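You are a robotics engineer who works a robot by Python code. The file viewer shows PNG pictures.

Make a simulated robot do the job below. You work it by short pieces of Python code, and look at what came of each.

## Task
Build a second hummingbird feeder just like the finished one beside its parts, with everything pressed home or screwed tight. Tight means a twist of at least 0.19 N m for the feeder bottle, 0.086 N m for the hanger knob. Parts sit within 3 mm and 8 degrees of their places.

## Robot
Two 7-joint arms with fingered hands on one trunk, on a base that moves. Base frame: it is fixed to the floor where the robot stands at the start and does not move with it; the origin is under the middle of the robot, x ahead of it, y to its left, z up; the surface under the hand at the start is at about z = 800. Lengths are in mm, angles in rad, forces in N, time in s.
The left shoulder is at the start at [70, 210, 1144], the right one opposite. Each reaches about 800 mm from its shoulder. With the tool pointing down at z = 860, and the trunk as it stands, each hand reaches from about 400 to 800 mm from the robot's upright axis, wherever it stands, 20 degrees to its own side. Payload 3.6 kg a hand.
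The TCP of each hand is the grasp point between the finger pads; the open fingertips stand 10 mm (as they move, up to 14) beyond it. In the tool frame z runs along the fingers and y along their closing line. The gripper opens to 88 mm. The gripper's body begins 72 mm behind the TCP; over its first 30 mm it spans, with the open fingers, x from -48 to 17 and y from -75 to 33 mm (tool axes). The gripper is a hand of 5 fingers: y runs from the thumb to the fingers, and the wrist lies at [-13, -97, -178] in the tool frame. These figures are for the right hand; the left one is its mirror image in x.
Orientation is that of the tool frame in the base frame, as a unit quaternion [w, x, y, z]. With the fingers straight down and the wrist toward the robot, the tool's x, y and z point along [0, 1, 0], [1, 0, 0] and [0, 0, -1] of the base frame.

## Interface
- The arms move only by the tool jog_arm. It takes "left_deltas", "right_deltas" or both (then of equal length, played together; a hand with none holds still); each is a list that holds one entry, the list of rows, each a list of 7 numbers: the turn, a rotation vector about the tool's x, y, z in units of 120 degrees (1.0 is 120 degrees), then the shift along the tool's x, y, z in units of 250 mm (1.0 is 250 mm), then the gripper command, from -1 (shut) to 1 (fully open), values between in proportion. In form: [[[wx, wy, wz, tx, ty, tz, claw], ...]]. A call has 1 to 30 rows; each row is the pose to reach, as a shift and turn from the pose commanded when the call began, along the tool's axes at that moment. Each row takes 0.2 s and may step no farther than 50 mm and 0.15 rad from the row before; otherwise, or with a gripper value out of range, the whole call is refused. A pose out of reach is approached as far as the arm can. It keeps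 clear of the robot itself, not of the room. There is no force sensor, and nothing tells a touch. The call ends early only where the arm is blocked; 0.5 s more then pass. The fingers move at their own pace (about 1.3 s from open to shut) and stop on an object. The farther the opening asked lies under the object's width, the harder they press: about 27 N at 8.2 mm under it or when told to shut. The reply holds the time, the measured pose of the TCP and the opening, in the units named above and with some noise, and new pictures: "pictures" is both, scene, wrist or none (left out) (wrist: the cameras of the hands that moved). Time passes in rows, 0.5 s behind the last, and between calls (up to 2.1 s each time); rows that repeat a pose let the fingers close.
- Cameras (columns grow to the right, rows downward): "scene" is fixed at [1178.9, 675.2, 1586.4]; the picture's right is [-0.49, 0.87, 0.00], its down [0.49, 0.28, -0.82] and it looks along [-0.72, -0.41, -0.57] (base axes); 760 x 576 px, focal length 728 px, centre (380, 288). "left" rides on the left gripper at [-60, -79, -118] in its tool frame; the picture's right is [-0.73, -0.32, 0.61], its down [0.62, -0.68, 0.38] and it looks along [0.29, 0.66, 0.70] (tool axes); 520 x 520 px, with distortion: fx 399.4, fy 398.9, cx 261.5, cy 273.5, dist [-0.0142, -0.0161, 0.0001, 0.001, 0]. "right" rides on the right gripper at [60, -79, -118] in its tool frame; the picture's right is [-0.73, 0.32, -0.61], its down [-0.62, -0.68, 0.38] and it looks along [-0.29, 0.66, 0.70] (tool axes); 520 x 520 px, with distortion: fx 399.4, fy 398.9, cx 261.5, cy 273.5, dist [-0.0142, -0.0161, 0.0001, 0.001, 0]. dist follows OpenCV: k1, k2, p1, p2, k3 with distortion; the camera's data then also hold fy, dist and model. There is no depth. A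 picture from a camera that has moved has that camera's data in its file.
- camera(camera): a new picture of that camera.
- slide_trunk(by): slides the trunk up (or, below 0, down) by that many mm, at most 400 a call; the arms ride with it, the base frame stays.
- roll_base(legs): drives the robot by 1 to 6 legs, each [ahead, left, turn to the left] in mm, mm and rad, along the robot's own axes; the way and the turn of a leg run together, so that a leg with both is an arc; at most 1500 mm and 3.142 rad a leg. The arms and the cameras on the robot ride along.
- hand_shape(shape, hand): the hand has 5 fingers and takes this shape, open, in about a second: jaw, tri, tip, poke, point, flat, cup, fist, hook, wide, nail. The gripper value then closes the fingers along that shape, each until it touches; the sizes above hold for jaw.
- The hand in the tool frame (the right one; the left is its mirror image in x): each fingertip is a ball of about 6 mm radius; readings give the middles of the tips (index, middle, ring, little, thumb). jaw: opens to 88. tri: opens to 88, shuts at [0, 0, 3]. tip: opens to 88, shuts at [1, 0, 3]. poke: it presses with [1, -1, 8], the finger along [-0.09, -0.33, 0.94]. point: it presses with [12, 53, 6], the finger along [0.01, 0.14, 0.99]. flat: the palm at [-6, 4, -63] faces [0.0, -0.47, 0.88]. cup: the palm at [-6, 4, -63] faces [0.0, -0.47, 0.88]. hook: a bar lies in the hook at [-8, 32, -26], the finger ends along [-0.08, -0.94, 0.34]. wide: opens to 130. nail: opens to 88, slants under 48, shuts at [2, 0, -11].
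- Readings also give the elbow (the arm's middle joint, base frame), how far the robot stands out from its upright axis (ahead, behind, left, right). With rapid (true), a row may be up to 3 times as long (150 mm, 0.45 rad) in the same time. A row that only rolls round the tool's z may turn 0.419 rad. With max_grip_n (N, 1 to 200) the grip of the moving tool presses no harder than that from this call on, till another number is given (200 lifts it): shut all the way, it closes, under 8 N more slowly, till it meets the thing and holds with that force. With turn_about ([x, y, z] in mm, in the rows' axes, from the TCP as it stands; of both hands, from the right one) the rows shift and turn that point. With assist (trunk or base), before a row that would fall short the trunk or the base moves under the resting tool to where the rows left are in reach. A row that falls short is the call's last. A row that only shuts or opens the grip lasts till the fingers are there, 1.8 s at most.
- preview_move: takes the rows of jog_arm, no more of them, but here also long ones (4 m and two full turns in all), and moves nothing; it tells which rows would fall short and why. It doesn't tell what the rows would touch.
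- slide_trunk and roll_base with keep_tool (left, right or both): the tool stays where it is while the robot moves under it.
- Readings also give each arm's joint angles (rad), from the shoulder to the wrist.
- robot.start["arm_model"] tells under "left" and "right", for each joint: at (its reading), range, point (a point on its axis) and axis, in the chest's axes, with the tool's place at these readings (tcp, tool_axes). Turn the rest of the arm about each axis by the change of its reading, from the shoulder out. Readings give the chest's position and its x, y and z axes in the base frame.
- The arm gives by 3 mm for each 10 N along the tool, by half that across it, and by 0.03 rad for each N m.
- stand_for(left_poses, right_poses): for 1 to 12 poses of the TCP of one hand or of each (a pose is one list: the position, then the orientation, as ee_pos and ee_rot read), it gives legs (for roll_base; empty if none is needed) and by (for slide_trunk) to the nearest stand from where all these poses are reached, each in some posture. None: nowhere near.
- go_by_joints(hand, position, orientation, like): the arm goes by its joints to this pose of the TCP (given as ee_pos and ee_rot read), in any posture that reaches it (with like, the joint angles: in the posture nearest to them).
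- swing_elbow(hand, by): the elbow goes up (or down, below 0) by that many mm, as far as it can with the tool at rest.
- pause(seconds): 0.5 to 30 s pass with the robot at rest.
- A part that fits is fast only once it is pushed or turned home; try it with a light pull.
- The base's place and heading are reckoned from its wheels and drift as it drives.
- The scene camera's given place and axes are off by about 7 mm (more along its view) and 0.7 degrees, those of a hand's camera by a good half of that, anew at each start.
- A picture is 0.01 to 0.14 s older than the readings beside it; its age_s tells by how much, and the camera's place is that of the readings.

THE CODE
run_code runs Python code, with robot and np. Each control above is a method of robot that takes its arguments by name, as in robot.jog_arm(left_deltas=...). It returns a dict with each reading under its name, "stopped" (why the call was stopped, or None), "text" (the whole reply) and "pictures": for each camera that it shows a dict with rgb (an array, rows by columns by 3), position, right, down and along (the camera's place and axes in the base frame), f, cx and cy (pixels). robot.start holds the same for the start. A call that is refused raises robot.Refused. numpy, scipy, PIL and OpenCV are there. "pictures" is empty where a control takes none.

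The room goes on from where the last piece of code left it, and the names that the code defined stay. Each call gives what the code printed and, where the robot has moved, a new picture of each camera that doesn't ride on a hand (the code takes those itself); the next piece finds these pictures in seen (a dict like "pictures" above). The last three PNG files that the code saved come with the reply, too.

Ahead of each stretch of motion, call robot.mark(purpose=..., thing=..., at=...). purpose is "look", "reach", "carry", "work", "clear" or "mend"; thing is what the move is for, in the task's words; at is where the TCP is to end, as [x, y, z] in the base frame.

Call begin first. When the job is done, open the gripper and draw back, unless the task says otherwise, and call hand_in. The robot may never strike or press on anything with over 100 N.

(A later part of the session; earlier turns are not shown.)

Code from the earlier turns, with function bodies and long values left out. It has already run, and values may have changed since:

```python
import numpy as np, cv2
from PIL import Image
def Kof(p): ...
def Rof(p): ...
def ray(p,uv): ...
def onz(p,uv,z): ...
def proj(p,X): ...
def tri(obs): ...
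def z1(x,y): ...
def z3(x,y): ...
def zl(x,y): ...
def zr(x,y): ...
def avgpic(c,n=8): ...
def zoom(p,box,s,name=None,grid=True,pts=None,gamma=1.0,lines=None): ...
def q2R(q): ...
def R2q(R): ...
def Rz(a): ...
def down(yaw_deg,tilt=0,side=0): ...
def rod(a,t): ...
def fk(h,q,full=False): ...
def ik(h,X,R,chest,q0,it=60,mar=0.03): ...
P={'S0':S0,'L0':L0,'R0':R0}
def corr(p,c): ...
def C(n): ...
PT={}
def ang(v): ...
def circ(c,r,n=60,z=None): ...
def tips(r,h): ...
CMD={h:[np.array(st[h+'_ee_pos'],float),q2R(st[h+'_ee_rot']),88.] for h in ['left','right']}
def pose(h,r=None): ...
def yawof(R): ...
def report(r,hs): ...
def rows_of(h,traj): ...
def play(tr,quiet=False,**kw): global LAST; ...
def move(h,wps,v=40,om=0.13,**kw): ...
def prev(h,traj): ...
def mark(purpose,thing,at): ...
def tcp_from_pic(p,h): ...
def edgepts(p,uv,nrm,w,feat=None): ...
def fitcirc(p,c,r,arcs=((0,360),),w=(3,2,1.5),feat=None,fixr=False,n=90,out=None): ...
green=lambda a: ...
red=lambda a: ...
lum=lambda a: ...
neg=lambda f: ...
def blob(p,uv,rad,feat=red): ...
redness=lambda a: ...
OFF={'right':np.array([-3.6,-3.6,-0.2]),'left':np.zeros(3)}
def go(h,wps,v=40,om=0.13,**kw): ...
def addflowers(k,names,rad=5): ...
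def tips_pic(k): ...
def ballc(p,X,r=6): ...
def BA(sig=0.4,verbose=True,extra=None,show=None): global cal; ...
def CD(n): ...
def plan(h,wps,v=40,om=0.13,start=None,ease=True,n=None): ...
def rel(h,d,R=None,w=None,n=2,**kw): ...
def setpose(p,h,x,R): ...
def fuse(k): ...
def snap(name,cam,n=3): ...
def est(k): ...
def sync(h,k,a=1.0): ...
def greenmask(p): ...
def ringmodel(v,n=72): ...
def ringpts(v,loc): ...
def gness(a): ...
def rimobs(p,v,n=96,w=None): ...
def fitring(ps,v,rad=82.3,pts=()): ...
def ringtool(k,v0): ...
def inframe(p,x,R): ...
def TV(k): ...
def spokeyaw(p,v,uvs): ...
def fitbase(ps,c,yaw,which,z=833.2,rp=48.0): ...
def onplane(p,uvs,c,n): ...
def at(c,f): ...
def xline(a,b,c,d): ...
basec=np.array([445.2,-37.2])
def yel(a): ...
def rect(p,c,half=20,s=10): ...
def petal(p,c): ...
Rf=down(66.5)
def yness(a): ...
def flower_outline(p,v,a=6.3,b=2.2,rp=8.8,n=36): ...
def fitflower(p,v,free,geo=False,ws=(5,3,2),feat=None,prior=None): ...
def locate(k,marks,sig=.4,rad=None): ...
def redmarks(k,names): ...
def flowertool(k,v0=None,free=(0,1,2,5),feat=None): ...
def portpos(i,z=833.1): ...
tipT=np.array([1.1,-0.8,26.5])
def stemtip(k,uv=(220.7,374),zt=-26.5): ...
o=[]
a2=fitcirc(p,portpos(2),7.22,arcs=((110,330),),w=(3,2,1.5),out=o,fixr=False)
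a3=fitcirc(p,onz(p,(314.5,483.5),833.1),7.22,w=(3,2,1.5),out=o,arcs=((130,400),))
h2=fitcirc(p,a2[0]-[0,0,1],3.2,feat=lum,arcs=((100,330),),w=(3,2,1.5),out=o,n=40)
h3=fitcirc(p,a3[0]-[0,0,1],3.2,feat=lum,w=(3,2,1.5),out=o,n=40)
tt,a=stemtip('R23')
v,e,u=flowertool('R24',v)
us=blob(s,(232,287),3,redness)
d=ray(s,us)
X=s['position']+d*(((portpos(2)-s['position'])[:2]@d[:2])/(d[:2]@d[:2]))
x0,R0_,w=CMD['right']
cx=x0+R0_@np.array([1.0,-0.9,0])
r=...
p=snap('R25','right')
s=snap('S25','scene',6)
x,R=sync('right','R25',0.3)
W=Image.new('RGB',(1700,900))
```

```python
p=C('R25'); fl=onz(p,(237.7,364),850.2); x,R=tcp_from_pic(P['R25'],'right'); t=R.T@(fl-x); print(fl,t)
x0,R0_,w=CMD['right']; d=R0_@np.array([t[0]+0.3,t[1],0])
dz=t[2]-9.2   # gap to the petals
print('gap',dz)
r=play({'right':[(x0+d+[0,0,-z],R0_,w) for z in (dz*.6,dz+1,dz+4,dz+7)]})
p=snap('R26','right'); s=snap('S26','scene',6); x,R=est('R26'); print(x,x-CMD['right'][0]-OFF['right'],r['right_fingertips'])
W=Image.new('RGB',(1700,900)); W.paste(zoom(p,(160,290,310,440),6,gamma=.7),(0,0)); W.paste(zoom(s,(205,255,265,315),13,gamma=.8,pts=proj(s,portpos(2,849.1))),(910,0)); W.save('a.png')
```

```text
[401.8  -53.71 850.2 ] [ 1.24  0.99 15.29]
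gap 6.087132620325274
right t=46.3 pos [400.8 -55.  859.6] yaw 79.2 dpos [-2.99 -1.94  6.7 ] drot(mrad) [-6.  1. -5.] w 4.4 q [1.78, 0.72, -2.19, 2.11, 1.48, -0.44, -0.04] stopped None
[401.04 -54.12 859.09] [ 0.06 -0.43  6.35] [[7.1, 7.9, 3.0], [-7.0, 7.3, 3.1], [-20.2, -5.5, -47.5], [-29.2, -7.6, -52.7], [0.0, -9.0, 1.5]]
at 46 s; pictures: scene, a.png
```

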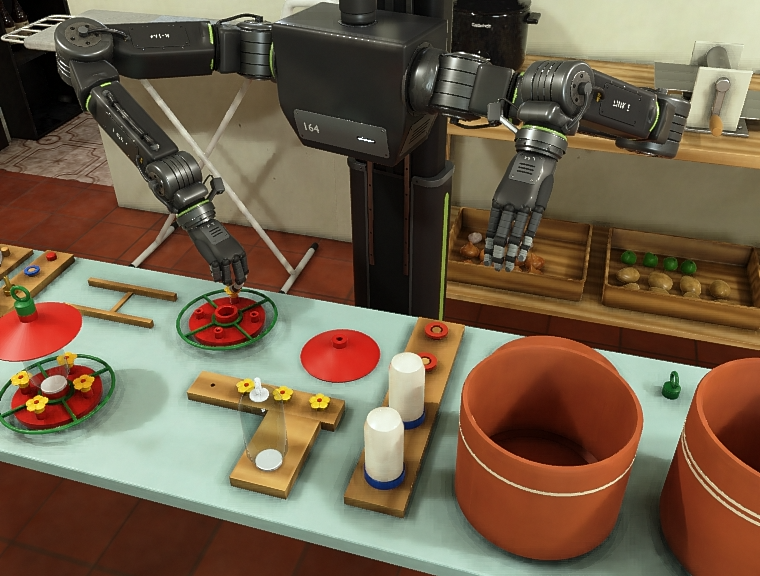

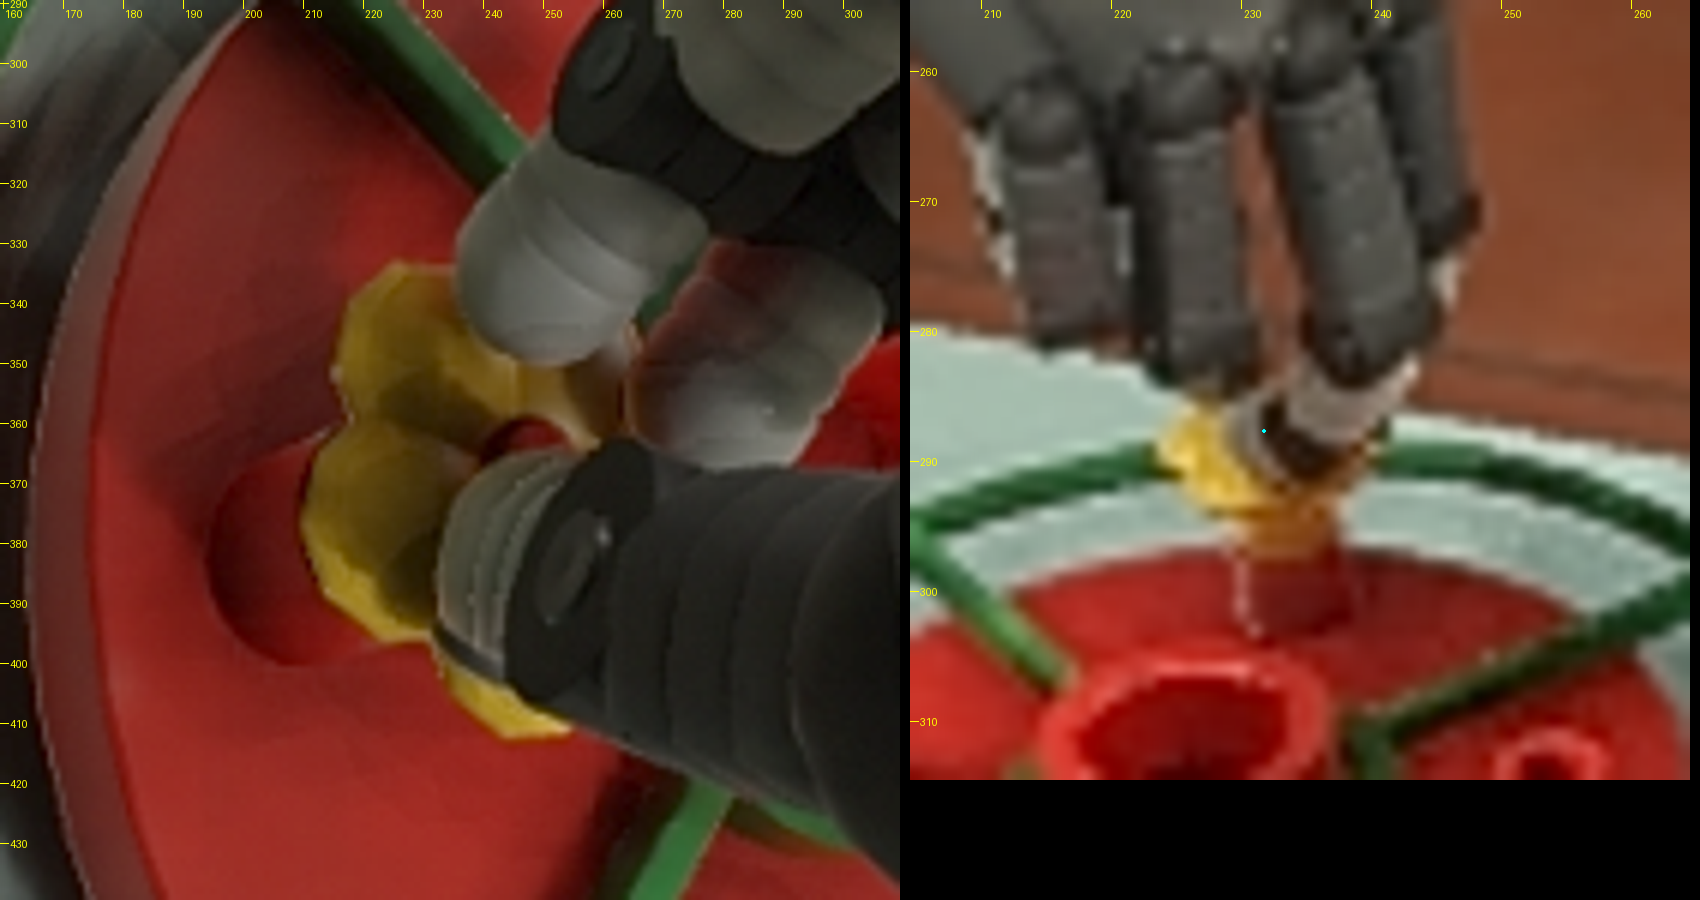

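```python
x0,R0_,w=CMD['right']; c=x0+R0_@np.array([0,0.5,0]); zc=lambda z:np.r_[c[:2],z-OFF['right'][2]]
r=play({'right':[(zc(858),R0_,w),(zc(863),R0_,w),(zc(864),R0_,40),(zc(864),R0_,40),(zc(856),R0_,40),(zc(850.3),R0_,40)]})
s0=snap('S27','scene',6); p0=snap('R27','right'); x,R=sync('right','R27',0.3)
v,e,u=flowertool('R27')
print('red centre by scene',blob(s0,(232,287.5),3,redness),proj(s0,portpos(2,849.1)))
W=Image.new('RGB',(1700,900)); W.paste(zoom(p0,(170,290,320,440),6,gamma=.7),(0,0)); W.paste(zoom(s0,(205,265,265,325),13,gamma=.8,pts=proj(s0,portpos(2,849.1))),(910,0)); W.save('a.png')
```

```text
right t=48.8 pos [402.3 -52.4 848.9] yaw 79.2 dpos [-1.58  0.17 -1.55] drot(mrad) [-4.  0. -5.] w 39.7 q [1.75, 0.72, -2.2, 2.1, 1.44, -0.42, -0.01] stopped None
right est [401.68 -53.07 848.6 ] yaw 79.22 off [-2.2  -0.5  -1.85] OFF [-2.63 -0.59 -0.66] drot [-4.  1. -5.]
R27 flower (tool y, tool x, up) [-3.36 -0.61 -1.21] tilt [0. 0.] petal -2.5 n 77 res 0.34 red off px [-0.1   0.27]
red centre by scene [231.56 287.4 ] [231.76 287.68]
at 49 s; pictures: scene, a.png
```

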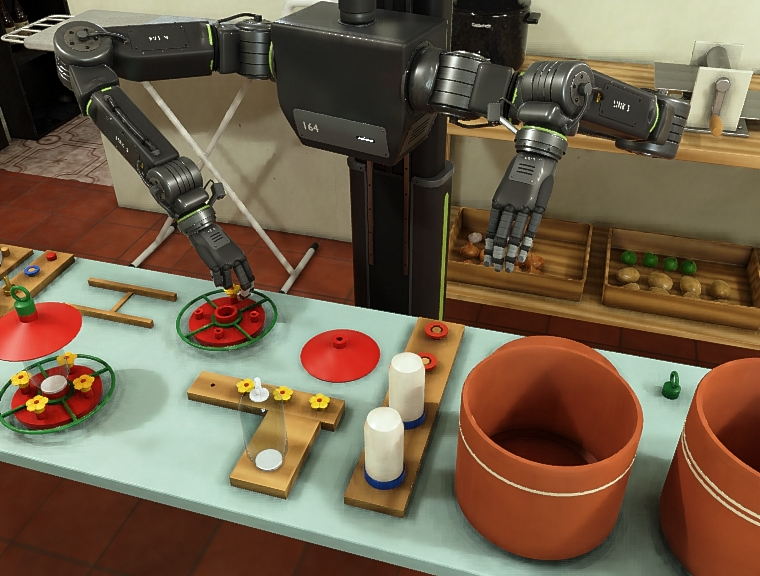

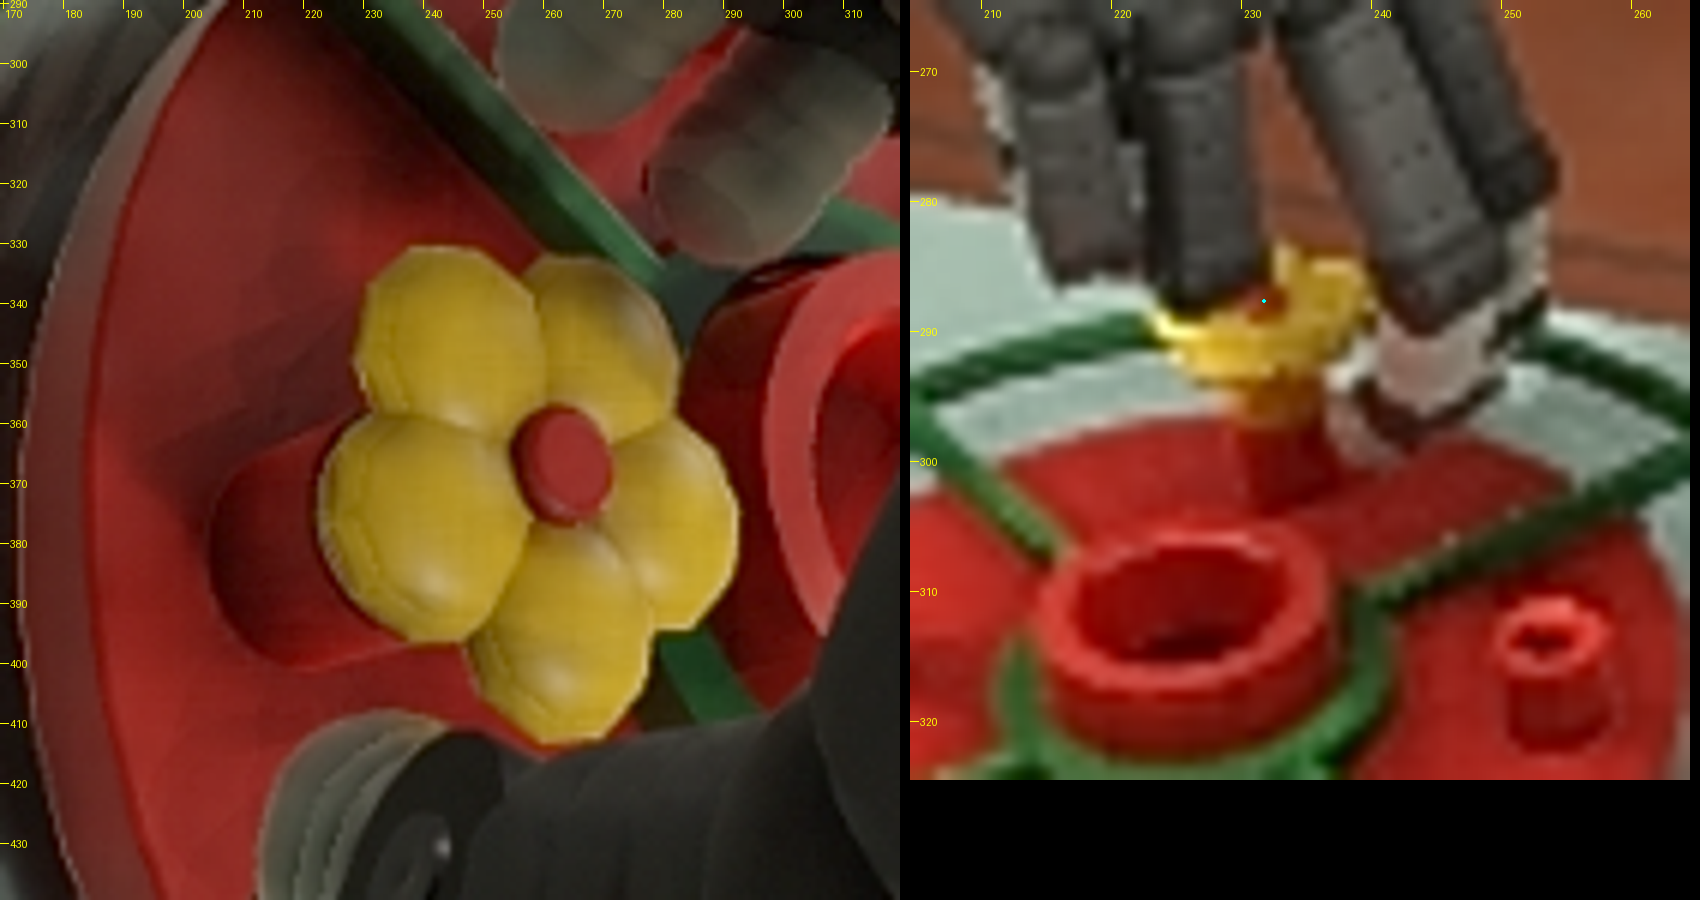

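```python
x0,R0_,_=CMD['right']; x1=x0+R0_@np.array([-1.2,-2.0,-1.2])
r=play({'right':[(x1,R0_,40),(x1,R0_,14),(x1,R0_,14),(x1+[0,0,2.5],R0_,14),(x1+[0,0,5],R0_,14)]},max_grip_n=4)
s1=snap('S28','scene',6); p1=snap('R28','right'); print(est('R28')[0],r['right_fingertips'])
v,e,u=flowertool('R28')
W=Image.new('RGB',(1700,900)); W.paste(zoom(p1,(170,290,320,440),6,gamma=.7),(0,0)); W.paste(zoom(s1,(205,265,265,325),13,gamma=.8,pts=proj(s0,portpos(2,849.1))),(910,0)); W.save('a.png')
```

```text
right t=50.6 pos [404.6 -55.6 856.7] yaw 79.2 dpos [-0.1  -0.85  0.05] drot(mrad) [-4.  0. -5.] w 25.6 q [1.77, 0.72, -2.19, 2.1, 1.48, -0.44, -0.04] stopped None
[404.44 -54.72 857.08] [[7.0, 18.5, 3.1], [-6.8, 18.0, 3.1], [-21.2, -4.7, -52.3], [-30.5, -6.1, -56.2], [-0.1, -17.4, 1.9]]
R28 flower (tool y, tool x, up) [ 0.49  1.55 -3.76] tilt [0. 0.] petal -6.0 n 65 res 0.49 red off px [1.   0.11]
at 51 s; pictures: scene, a.png
```

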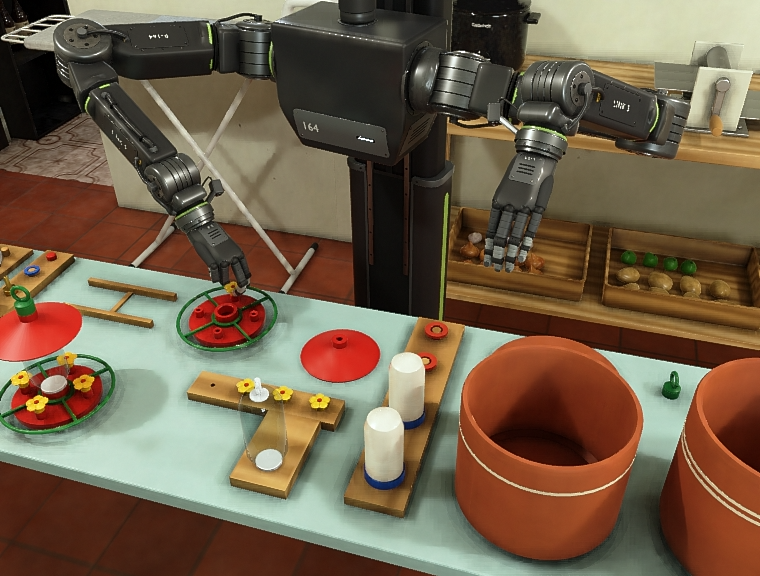

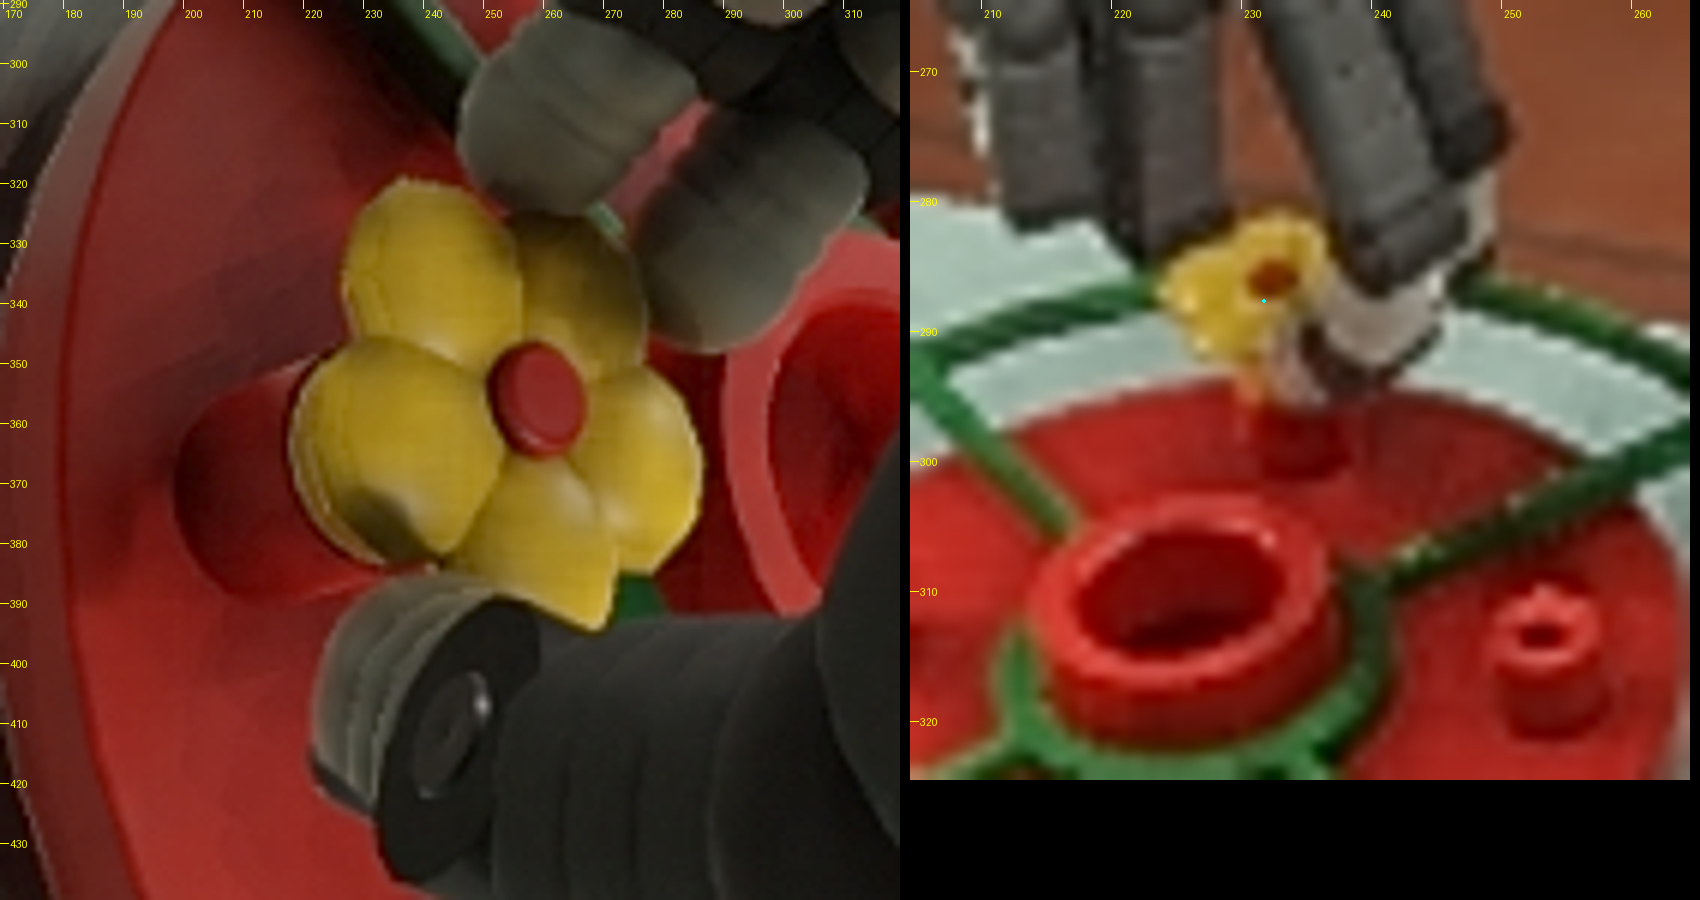

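```python
def to_flower(n,k,others,pre):
    f=PT[n]; tg=np.r_[f[:2],832.3]; mark('reach','flower',tg)
    r=go('right',pre+[(tg+[-16,-12,32],down(68),46),(tg+[0,0,14],Rf,46),(tg,Rf,46)],v=[14]*len(pre)+[38,18,7])
    p=snap(k,'right'); m=redmarks(k,[n]+others); print(list(m),locate(k,m)); x,R=sync('right',k,0.6); print(r['right_fingertips'])
    t=R.T@(PT[n]-[0,0,2.2]-x); print('petal middle in tool',t)
    v,e,u=flowertool(k,np.r_[t[1],t[0],-t[2],0,0,0])
    zoom(p,(100,120,400,470),3,'a.png',gamma=.8,pts=e)
    return t,v
x0,R0_,w=CMD['right']; mark('clear','flower',x0+OFF['right']+[0,0,15])
r=play({'right':[(x0+[0,0,-3],R0_,w),(x0+[0,0,-5.5],R0_,w),(x0+[0,0,-5.5],R0_,46)]},quiet=True)
xx=x0+OFF['right']
t,v=to_flower('f2','R29',['f3','f4'],[((xx[0]+2,xx[1]+2,872),None,46)])
```

```text
right t=55.6 pos [570.1 101.6 833.5] yaw 66.2 dpos [-1.21 -0.09  0.54] drot(mrad) [ 2. -0. -5.] w 46.0 q [1.5, 0.1, -1.93, 1.15, 1.8, -0.57, -0.21] stopped None
['f2', 'f3', 'f4'] (array([-0.01,  1.51, -0.14, -1.72,  0.22, -0.3 ]), np.float64(0.4445622335483108))
right est [568.83 100.99 832.29] yaw 66.29 off [-2.49 -0.7  -0.67] OFF [-2.55 -0.66 -0.67] drot [ 1.  3. -4.]
[[7.1, 29.1, 4.2], [-7.2, 29.0, 2.9], [-20.7, -5.6, -45.8], [-30.4, -6.8, -52.3], [-0.1, -30.0, 2.1]]
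petal middle in tool [0.16 0.04 3.25]
R29 flower (tool y, tool x, up) [-0.29  0.52 -2.62] tilt [0. 0.] petal 0.1 n 82 res 0.25 red off px [0.26 0.12]
at 56 s; pictures: scene, a.png
```

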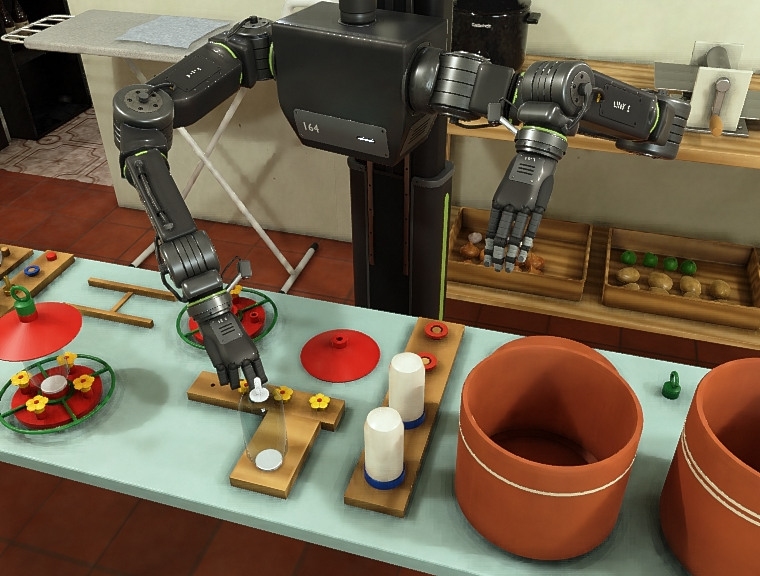

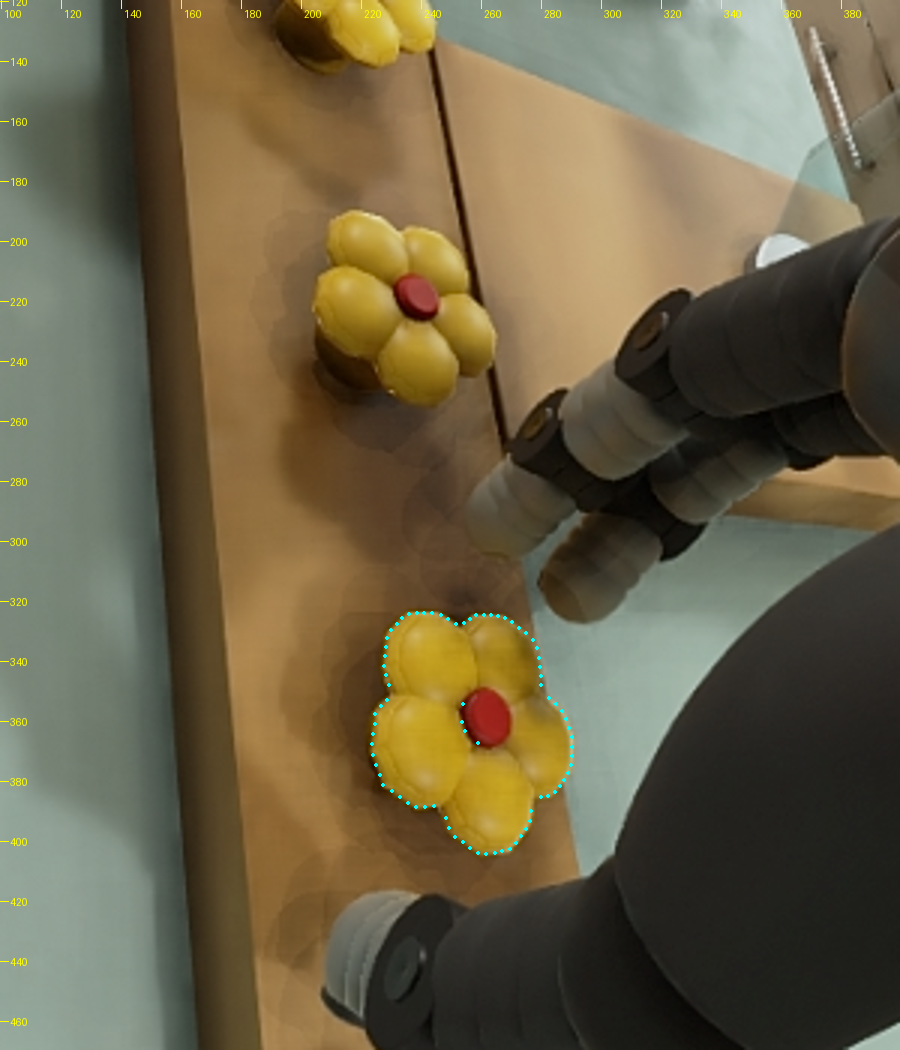

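```python
def take_and_hover(t,i,k):
    x0,R0_,_=CMD['right']; d=np.array([t[0]-0.2,t[1]-0.0,t[2]-2.9]); d[np.abs(d)<.35]=0; x1=x0+R0_@d
    r=play({'right':[(x1,R0_,14),(x1,R0_,14)] if not d.any() else [(x1,R0_,46),(x1,R0_,14),(x1,R0_,14)]},max_grip_n=4)
    if not 18<r['right_grip_width']<28: print('unexpected opening'); return
    Rp=down(79); tg=portpos(i)+[0,0,6]-Rp@tipT; xx=x1+OFF['right']
    mark('carry','flower',tg-[0,0,16])
    u=(tg-xx)*[1,1,0]; u/=np.linalg.norm(u)
    r=go('right',[(xx+[0,0,15],None,None),(xx+u*20+[0,0,48],down(69),None),(tg-u*20+[0,0,16],down(78),None),(tg,Rp,None)],v=[7,22,38,12])
    p=snap(k,'right'); x,R=sync('right',k,0.6); print(r['right_fingertips'])
    v,e,u=flowertool(k); tt,a=stemtip(k); print('tip',tt,x+R@tt,a[2],a[3],'red',u)
    zoom(p,(100,200,400,520),4,'a.png',gamma=.7,pts=np.vstack([proj(p,circ(portpos(j),7.2,16)) for j in range(4)]+[proj(TV(k),circ(a[0],2.9,12))]))
    return tt
tt=take_and_hover(t,3,'R30')
```

```text
right t=56.9 pos [570.2 101.3 833.6] yaw 66.2 dpos [-1.11 -0.39  0.64] drot(mrad) [ 2. -0. -5.] w 23.4 q [1.5, 0.1, -1.93, 1.15, 1.8, -0.57, -0.21] stopped None
right t=59.7 pos [467.7 -79.7 865.4] yaw 78.9 dpos [-0.11  0.42 -0.87] drot(mrad) [-4.  2. -2.] w 23.1 q [1.63, 0.77, -1.98, 1.86, 1.8, -0.6, -0.48] stopped None
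right est [467.43 -79.64 865.59] yaw 78.82 off [-0.38  0.48 -0.68] OFF [-1.24  0.02 -0.68] drot [-3.  2. -3.]
[[7.9, 16.8, 2.8], [-7.2, 17.1, 3.5], [-21.0, -5.3, -51.3], [-29.8, -5.3, -56.3], [0.2, -19.3, 3.7]]
R30 flower (tool y, tool x, up) [ 0.75  0.53 -3.54] tilt [0. 0.] petal -2.5 n 63 res 0.33 red off px [0.52 0.7 ]
tip [ 1.44 -0.03 26.5 ] [465.97 -79.46 839.09] [220.76 371.97] 0.021253678533994513 red [261.18 357.76]
at 60 s; pictures: scene, a.png
```

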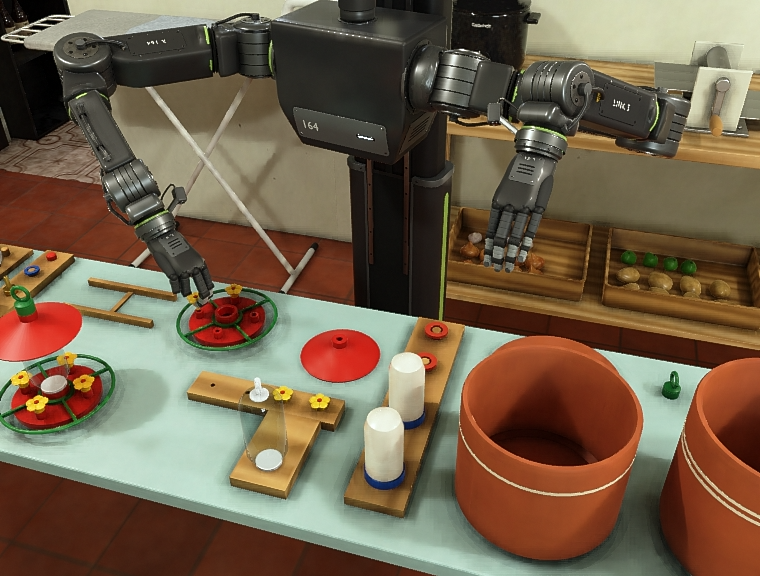

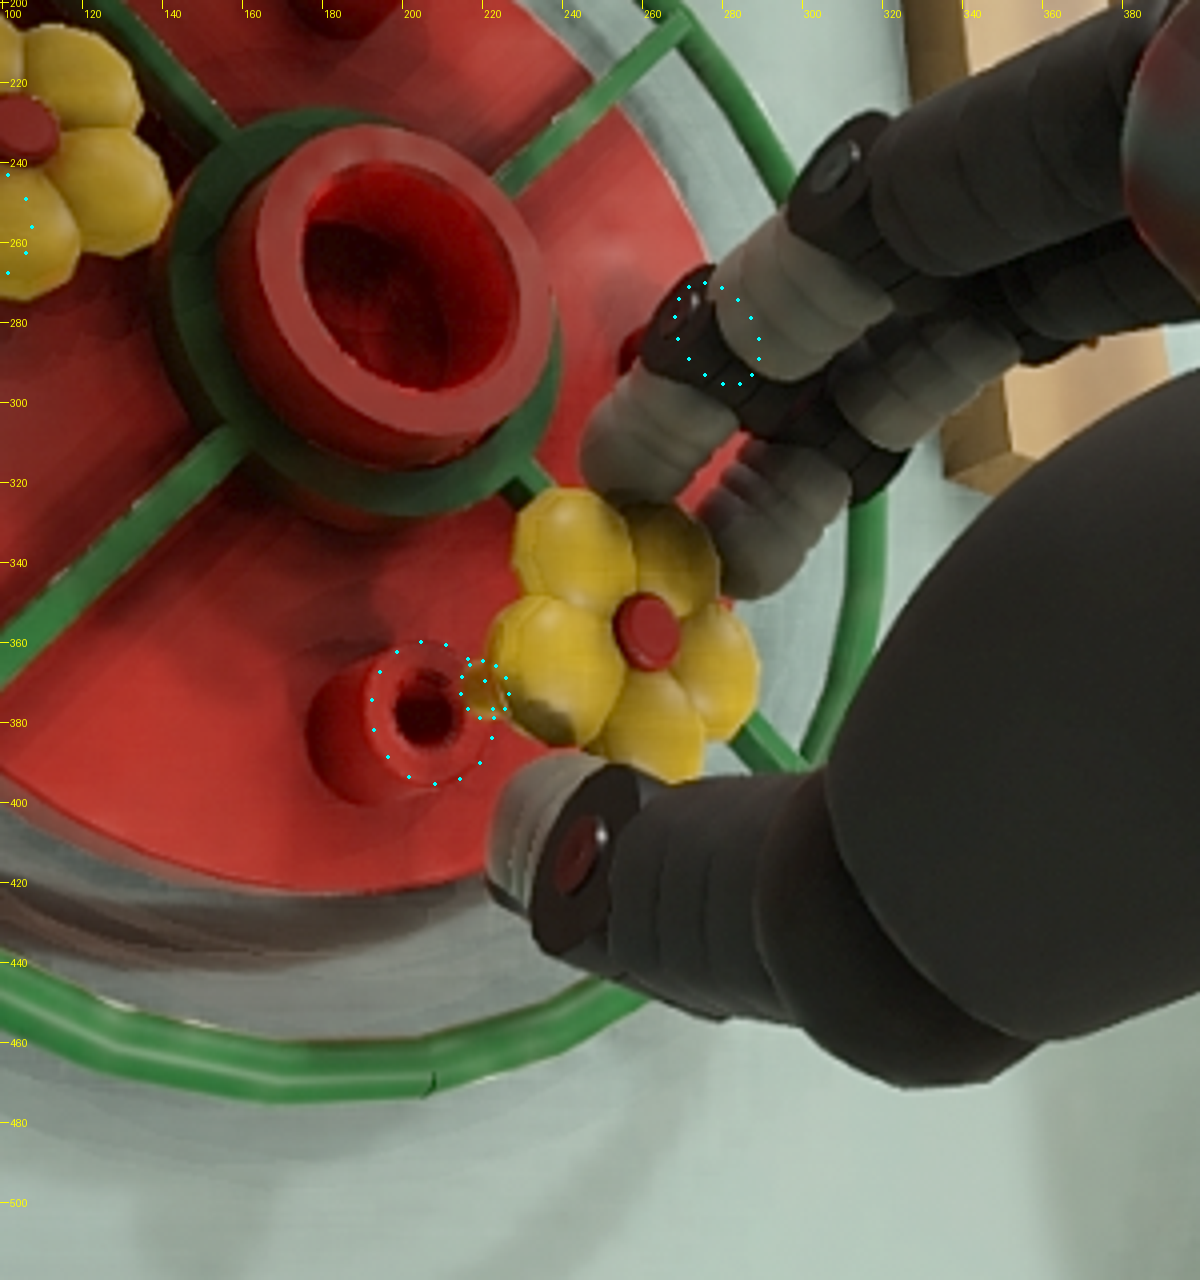

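```python
def portfit(k,i,arcs=((100,340),)):
    p=C(k); h=fitcirc(p,portpos(i)-[0,0,.7],3.6,feat=lum,arcs=arcs,w=(6,3,2),n=40,fixr=True); a=fitcirc(p,h[0]+[0,0,.7],7.25,arcs=arcs,w=(2,1.5),fixr=True)
    print('port',i,'hole',h[0],round(h[3],2),'rim',a[0],round(a[3],2)); return (h[0]+a[0])/2
pc_=portfit('R30',3)
p=C('R30'); hb=fitcirc(p,np.r_[basec,835.6],19,w=(4,2,1.5)); print('hub',hb, np.linalg.norm((hb[0]-pc_)[:2]),ang(pc_-hb[0]))
u=blob(p,(106,232),14,redness); fr=onz(p,u,849.1); print('flower red',fr,np.linalg.norm((fr-pc_)[:2]),np.linalg.norm((fr-hb[0])[:2]),ang(fr-hb[0]))
x,R=tcp_from_pic(P['R30'],'right'); tt,a=stemtip('R30',zt=-26.9); tw=x+R@tt; print(tw,pc_-tw)
```

```text
port 3 hole [463.38 -81.57 832.4 ] 0.16 rim [463.34 -81.4  833.1 ] 0.1
hub (array([445.86, -36.79, 835.6 ]), np.float64(18.931208639688464), array([202.95, 268.39]), np.float64(0.059288973834952685)) 48.000843419548154 -68.61847660019151
flower red [401.26 -54.58 849.1 ] 67.68221129459235 48.02249800635579 -158.2535954146469
[466.17 -79.3  838.69] [-2.81 -2.19 -5.94]
at 60 s; pictures: none, as the robot has not moved
```

```python
basec=np.array([445.8,-36.8]); baseyaw=21.6
x0,R0_,w=CMD['right']; d=(pc_-tw)*[1,1,0]
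r=play({'right':[(x0+d*f+[0,0,-z],R0_,w) for f,z in ((.7,1.5),(1,3))]})
p=snap('R31','right'); x,R=sync('right','R31',0.3); pc_=portfit('R31',3,((120,330),)); tt,a=stemtip('R31',zt=-26.9); tw=x+R@tt; print(tw,pc_-tw)
hb=fitcirc(p,np.r_[basec,835.6],19,w=(4,2,1.5)); print('hub',hb[:2], np.linalg.norm((hb[0]-pc_)[:2]))
zoom(p,(170,330,270,420),10,'a.png',gamma=.7,pts=np.vstack([proj(p,circ(pc_,7.2,16)),proj(TV('R31'),circ(a[0],2.9,12))]))
```

```text
right t=60.5 pos [464.3 -81.4 862.3] yaw 78.9 dpos [-0.7   0.91 -0.97] drot(mrad) [-4.  0. -2.] w 23.2 q [1.63, 0.78, -1.99, 1.88, 1.79, -0.59, -0.47] stopped None
right est [464.84 -81.62 862.75] yaw 78.79 off [-0.16  0.69 -0.52] OFF [-0.92  0.22 -0.63] drot [-3.  1. -4.]
port 3 hole [464.89 -80.78 832.4 ] 0.07 rim [464.96 -80.6  833.1 ] 0.11
[463.57 -81.33 835.85] [ 1.35  0.64 -3.1 ]
hub (array([447.09, -35.7 , 835.6 ]), np.float64(18.970126913623872)) 48.39412987069654
at 60 s; pictures: scene, a.png
```

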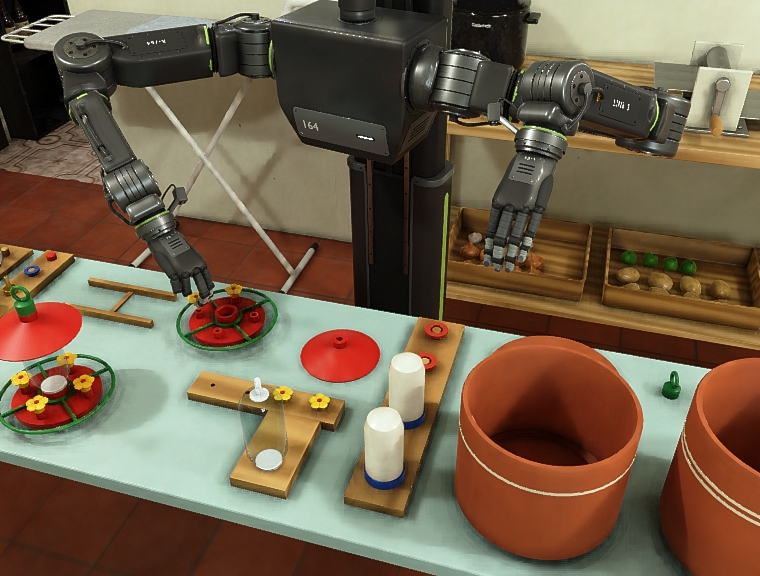

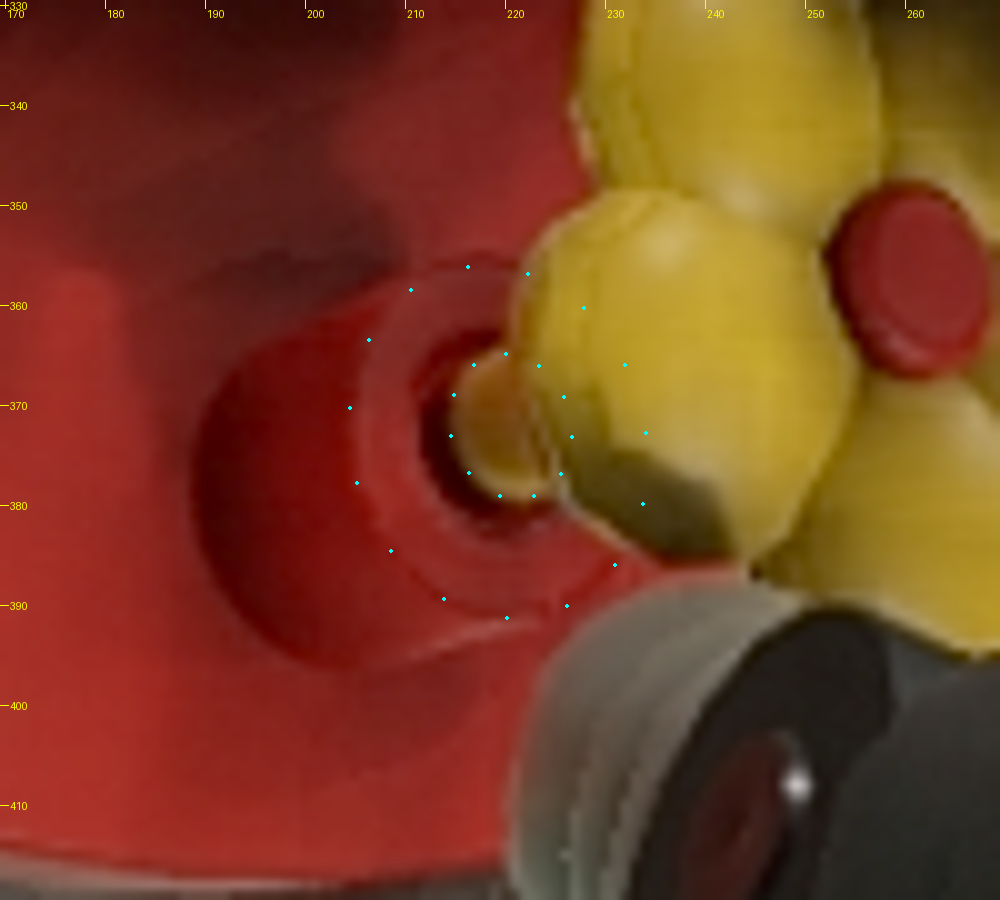

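```python
def insert(d,dz,k,k0):
    x0,R0_,w=CMD['right']; n=int(np.ceil(dz/3.2))
    r=play({'right':[(x0+np.r_[d[:2],0]*min(1,(j+1)/1.5)+[0,0,-dz*(j+1)/n],R0_,w) for j in range(n)]})
    p=snap(k,'right'); x,R=sync('right',k,0.4)
    u0=blob(P[k0],(260,358),14,redness); u0=blob(P[k0],u0,13,redness); u=blob(P[k],u0,14,redness); u=blob(P[k],u,13,redness); print('red centre moved',u-u0,'px')
    zoom(p,(170,290,320,440),6,'a.png',gamma=.7)
    return np.linalg.norm(u-u0),u
def press(i,u,k,kin):
    h=onz(TV(kin),u,-0.8)       # flower's middle in the hand (tool y, tool x)
    x0,R0_,w=CMD['right']; c=x0+R0_@np.array([h[1]+.3,h[0],0]); zc=lambda z:np.r_[c[:2],z-OFF['right'][2]]
    mark('work','flower',portpos(i,858))
    r=play({'right':[(x0,R0_,34),(x0+[0,0,5],R0_,34),(zc(863),R0_,34),(zc(864.5),R0_,3),(zc(864.5),R0_,3),(zc(860),R0_,3),(zc(856),R0_,3),(zc(852.5),R0_,3)]},max_grip_n=12)
    p=snap(k,'right'); x,R=est(k); print('pressing',x,'give',x-CMD['right'][0]-OFF['right'],r['right_fingertips'])
    zoom(p,(160,290,310,440),6,'b.png',gamma=.7)
mv,u=insert((0.7,0.2),10.5,'R32','R31')
if mv<2.5: press(3,u,'R33','R32')
```

```text
right t=61.6 pos [463.2 -82.2 851.7] yaw 78.9 dpos [-2.5  -0.09 -1.07] drot(mrad) [-4.  2. -2.] w 23.4 q [1.61, 0.78, -2.0, 1.87, 1.78, -0.58, -0.48] stopped None
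right est [462.89 -82.65 851.24] yaw 78.84 off [-2.81 -0.54 -1.52] OFF [-1.68 -0.08 -0.99] drot [-3.  3. -3.]
red centre moved [-0.19 -0.04] px
right t=64.7 pos [462.  -80.5 858.2] yaw 78.9 dpos [-2.69  1.26  4.71] drot(mrad) [ 4. -0. -2.] w 3.5 q [1.61, 0.78, -1.98, 1.87, 1.78, -0.59, -0.48] stopped None
pressing [462.04 -80.81 858.05] give [-0.98  1.04  5.55] [[6.3, 4.2, 1.1], [-8.3, 4.1, 2.9], [-20.9, -5.9, -47.9], [-30.1, -7.1, -52.3], [0.2, -3.3, 0.9]]
at 65 s; pictures: scene, a.png, b.png
```

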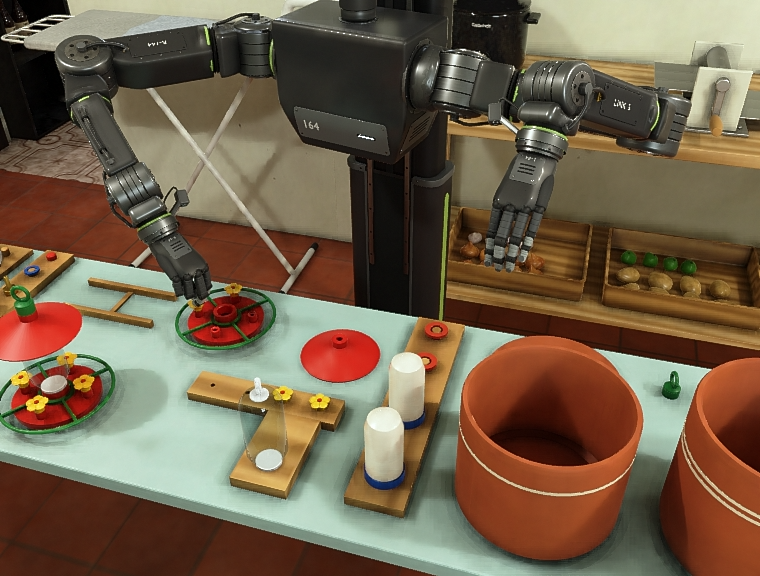

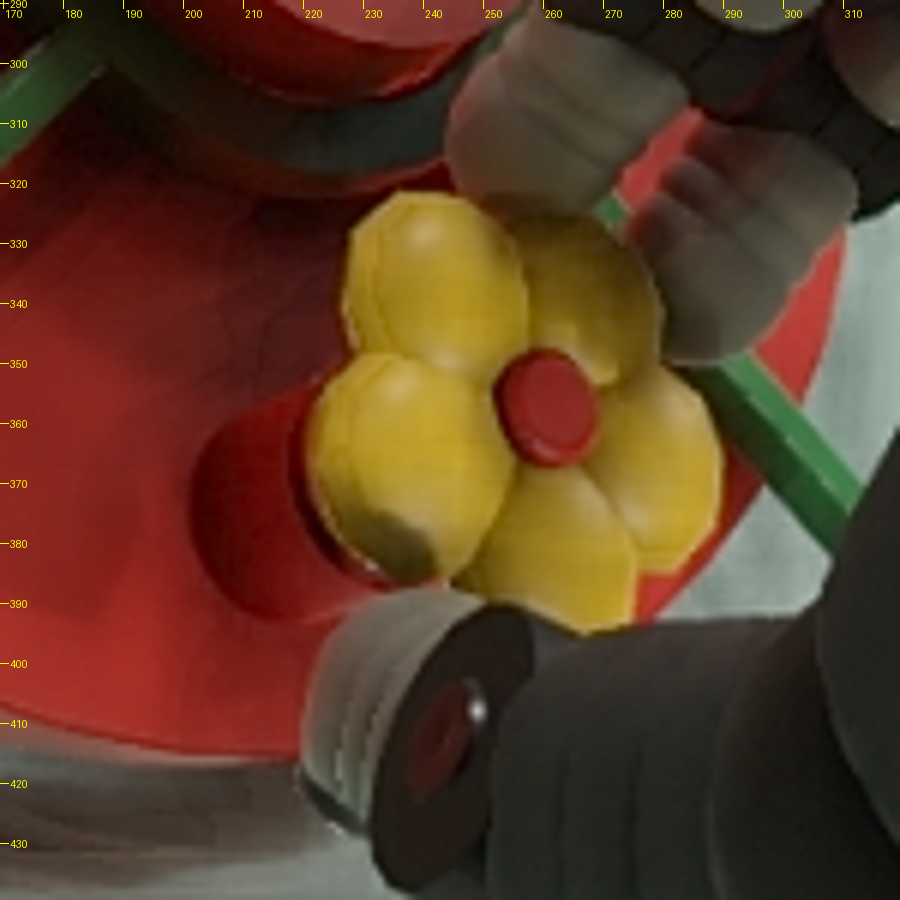

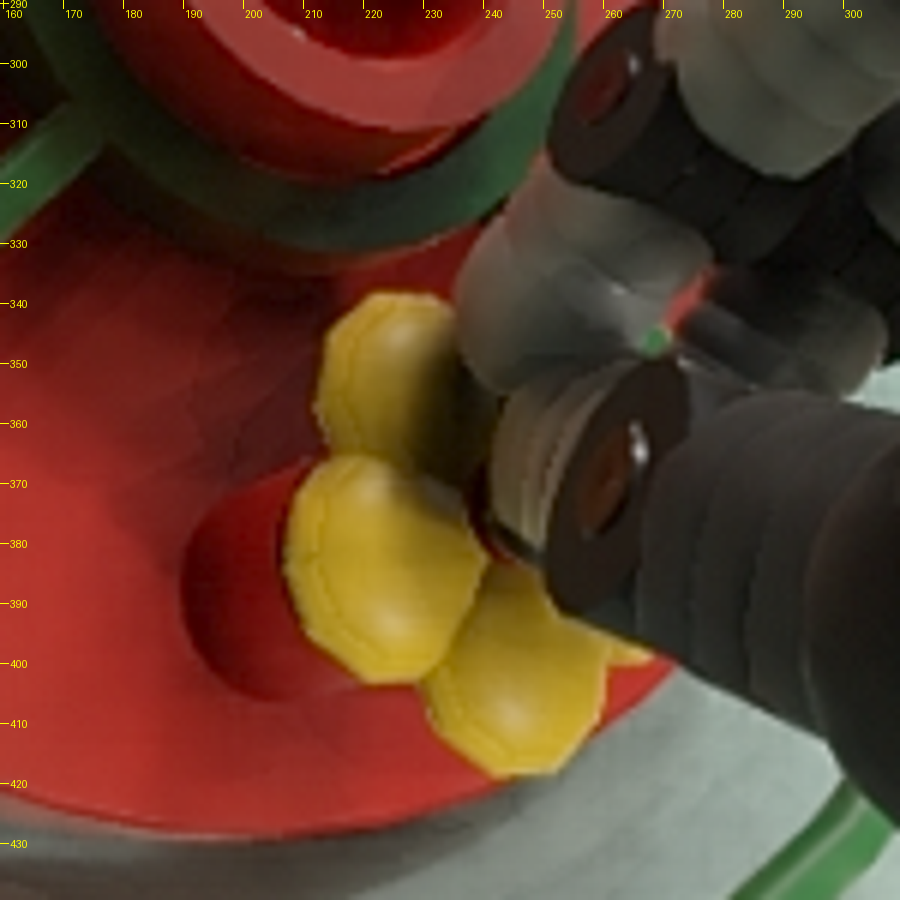

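```python
xx=CMD['right'][0]+OFF['right']; OFF['right']=np.array([-2.2,-0.4,-0.7])
t,v=to_flower('f3','R34',['f4'],[((xx[0],xx[1],866),None,3),((xx[0]+10,xx[1]+20,876),None,46)])
s=snap('S34','scene',8)
def basecheck(s,name='b.png'):
    zoom(s,(170,275,285,355),10,name,gamma=.85,pts=np.vstack([proj(s,[portpos(i) for i in range(4)]+[portpos(i,849.1) for i in range(4)]),proj(s,circ(np.r_[basec,835.6],19,24))]))
basecheck(s)
```

```text
right t=67.9 pos [556.9 156.5 832.8] yaw 66.3 dpos [-1.67 -1.78 -0.2 ] drot(mrad) [-2.  2. -3.] w 46.3 q [1.44, -0.04, -1.85, 1.04, 1.67, -0.62, -0.11] stopped None
['f3', 'f4'] (array([-0.72,  1.09, -0.46, -1.28, -0.55, -0.07]), np.float64(0.22634260869898526))
right est [555.09 157.8  832.11] yaw 66.38 off [-3.49 -0.48 -0.89] OFF [-2.97 -0.45 -0.81] drot [-1.  2. -2.]
[[7.3, 28.6, 2.5], [-7.0, 28.9, 3.2], [-21.1, -5.8, -47.8], [-31.5, -7.3, -51.8], [0.3, -29.8, 2.8]]
petal middle in tool [-1.15  0.6   3.07]
R34 flower (tool y, tool x, up) [ 0.07 -0.62 -2.14] tilt [0. 0.] petal -0.2 n 81 res 0.3 red off px [0.15 0.2 ]
at 68 s; pictures: scene, a.png, b.png
```

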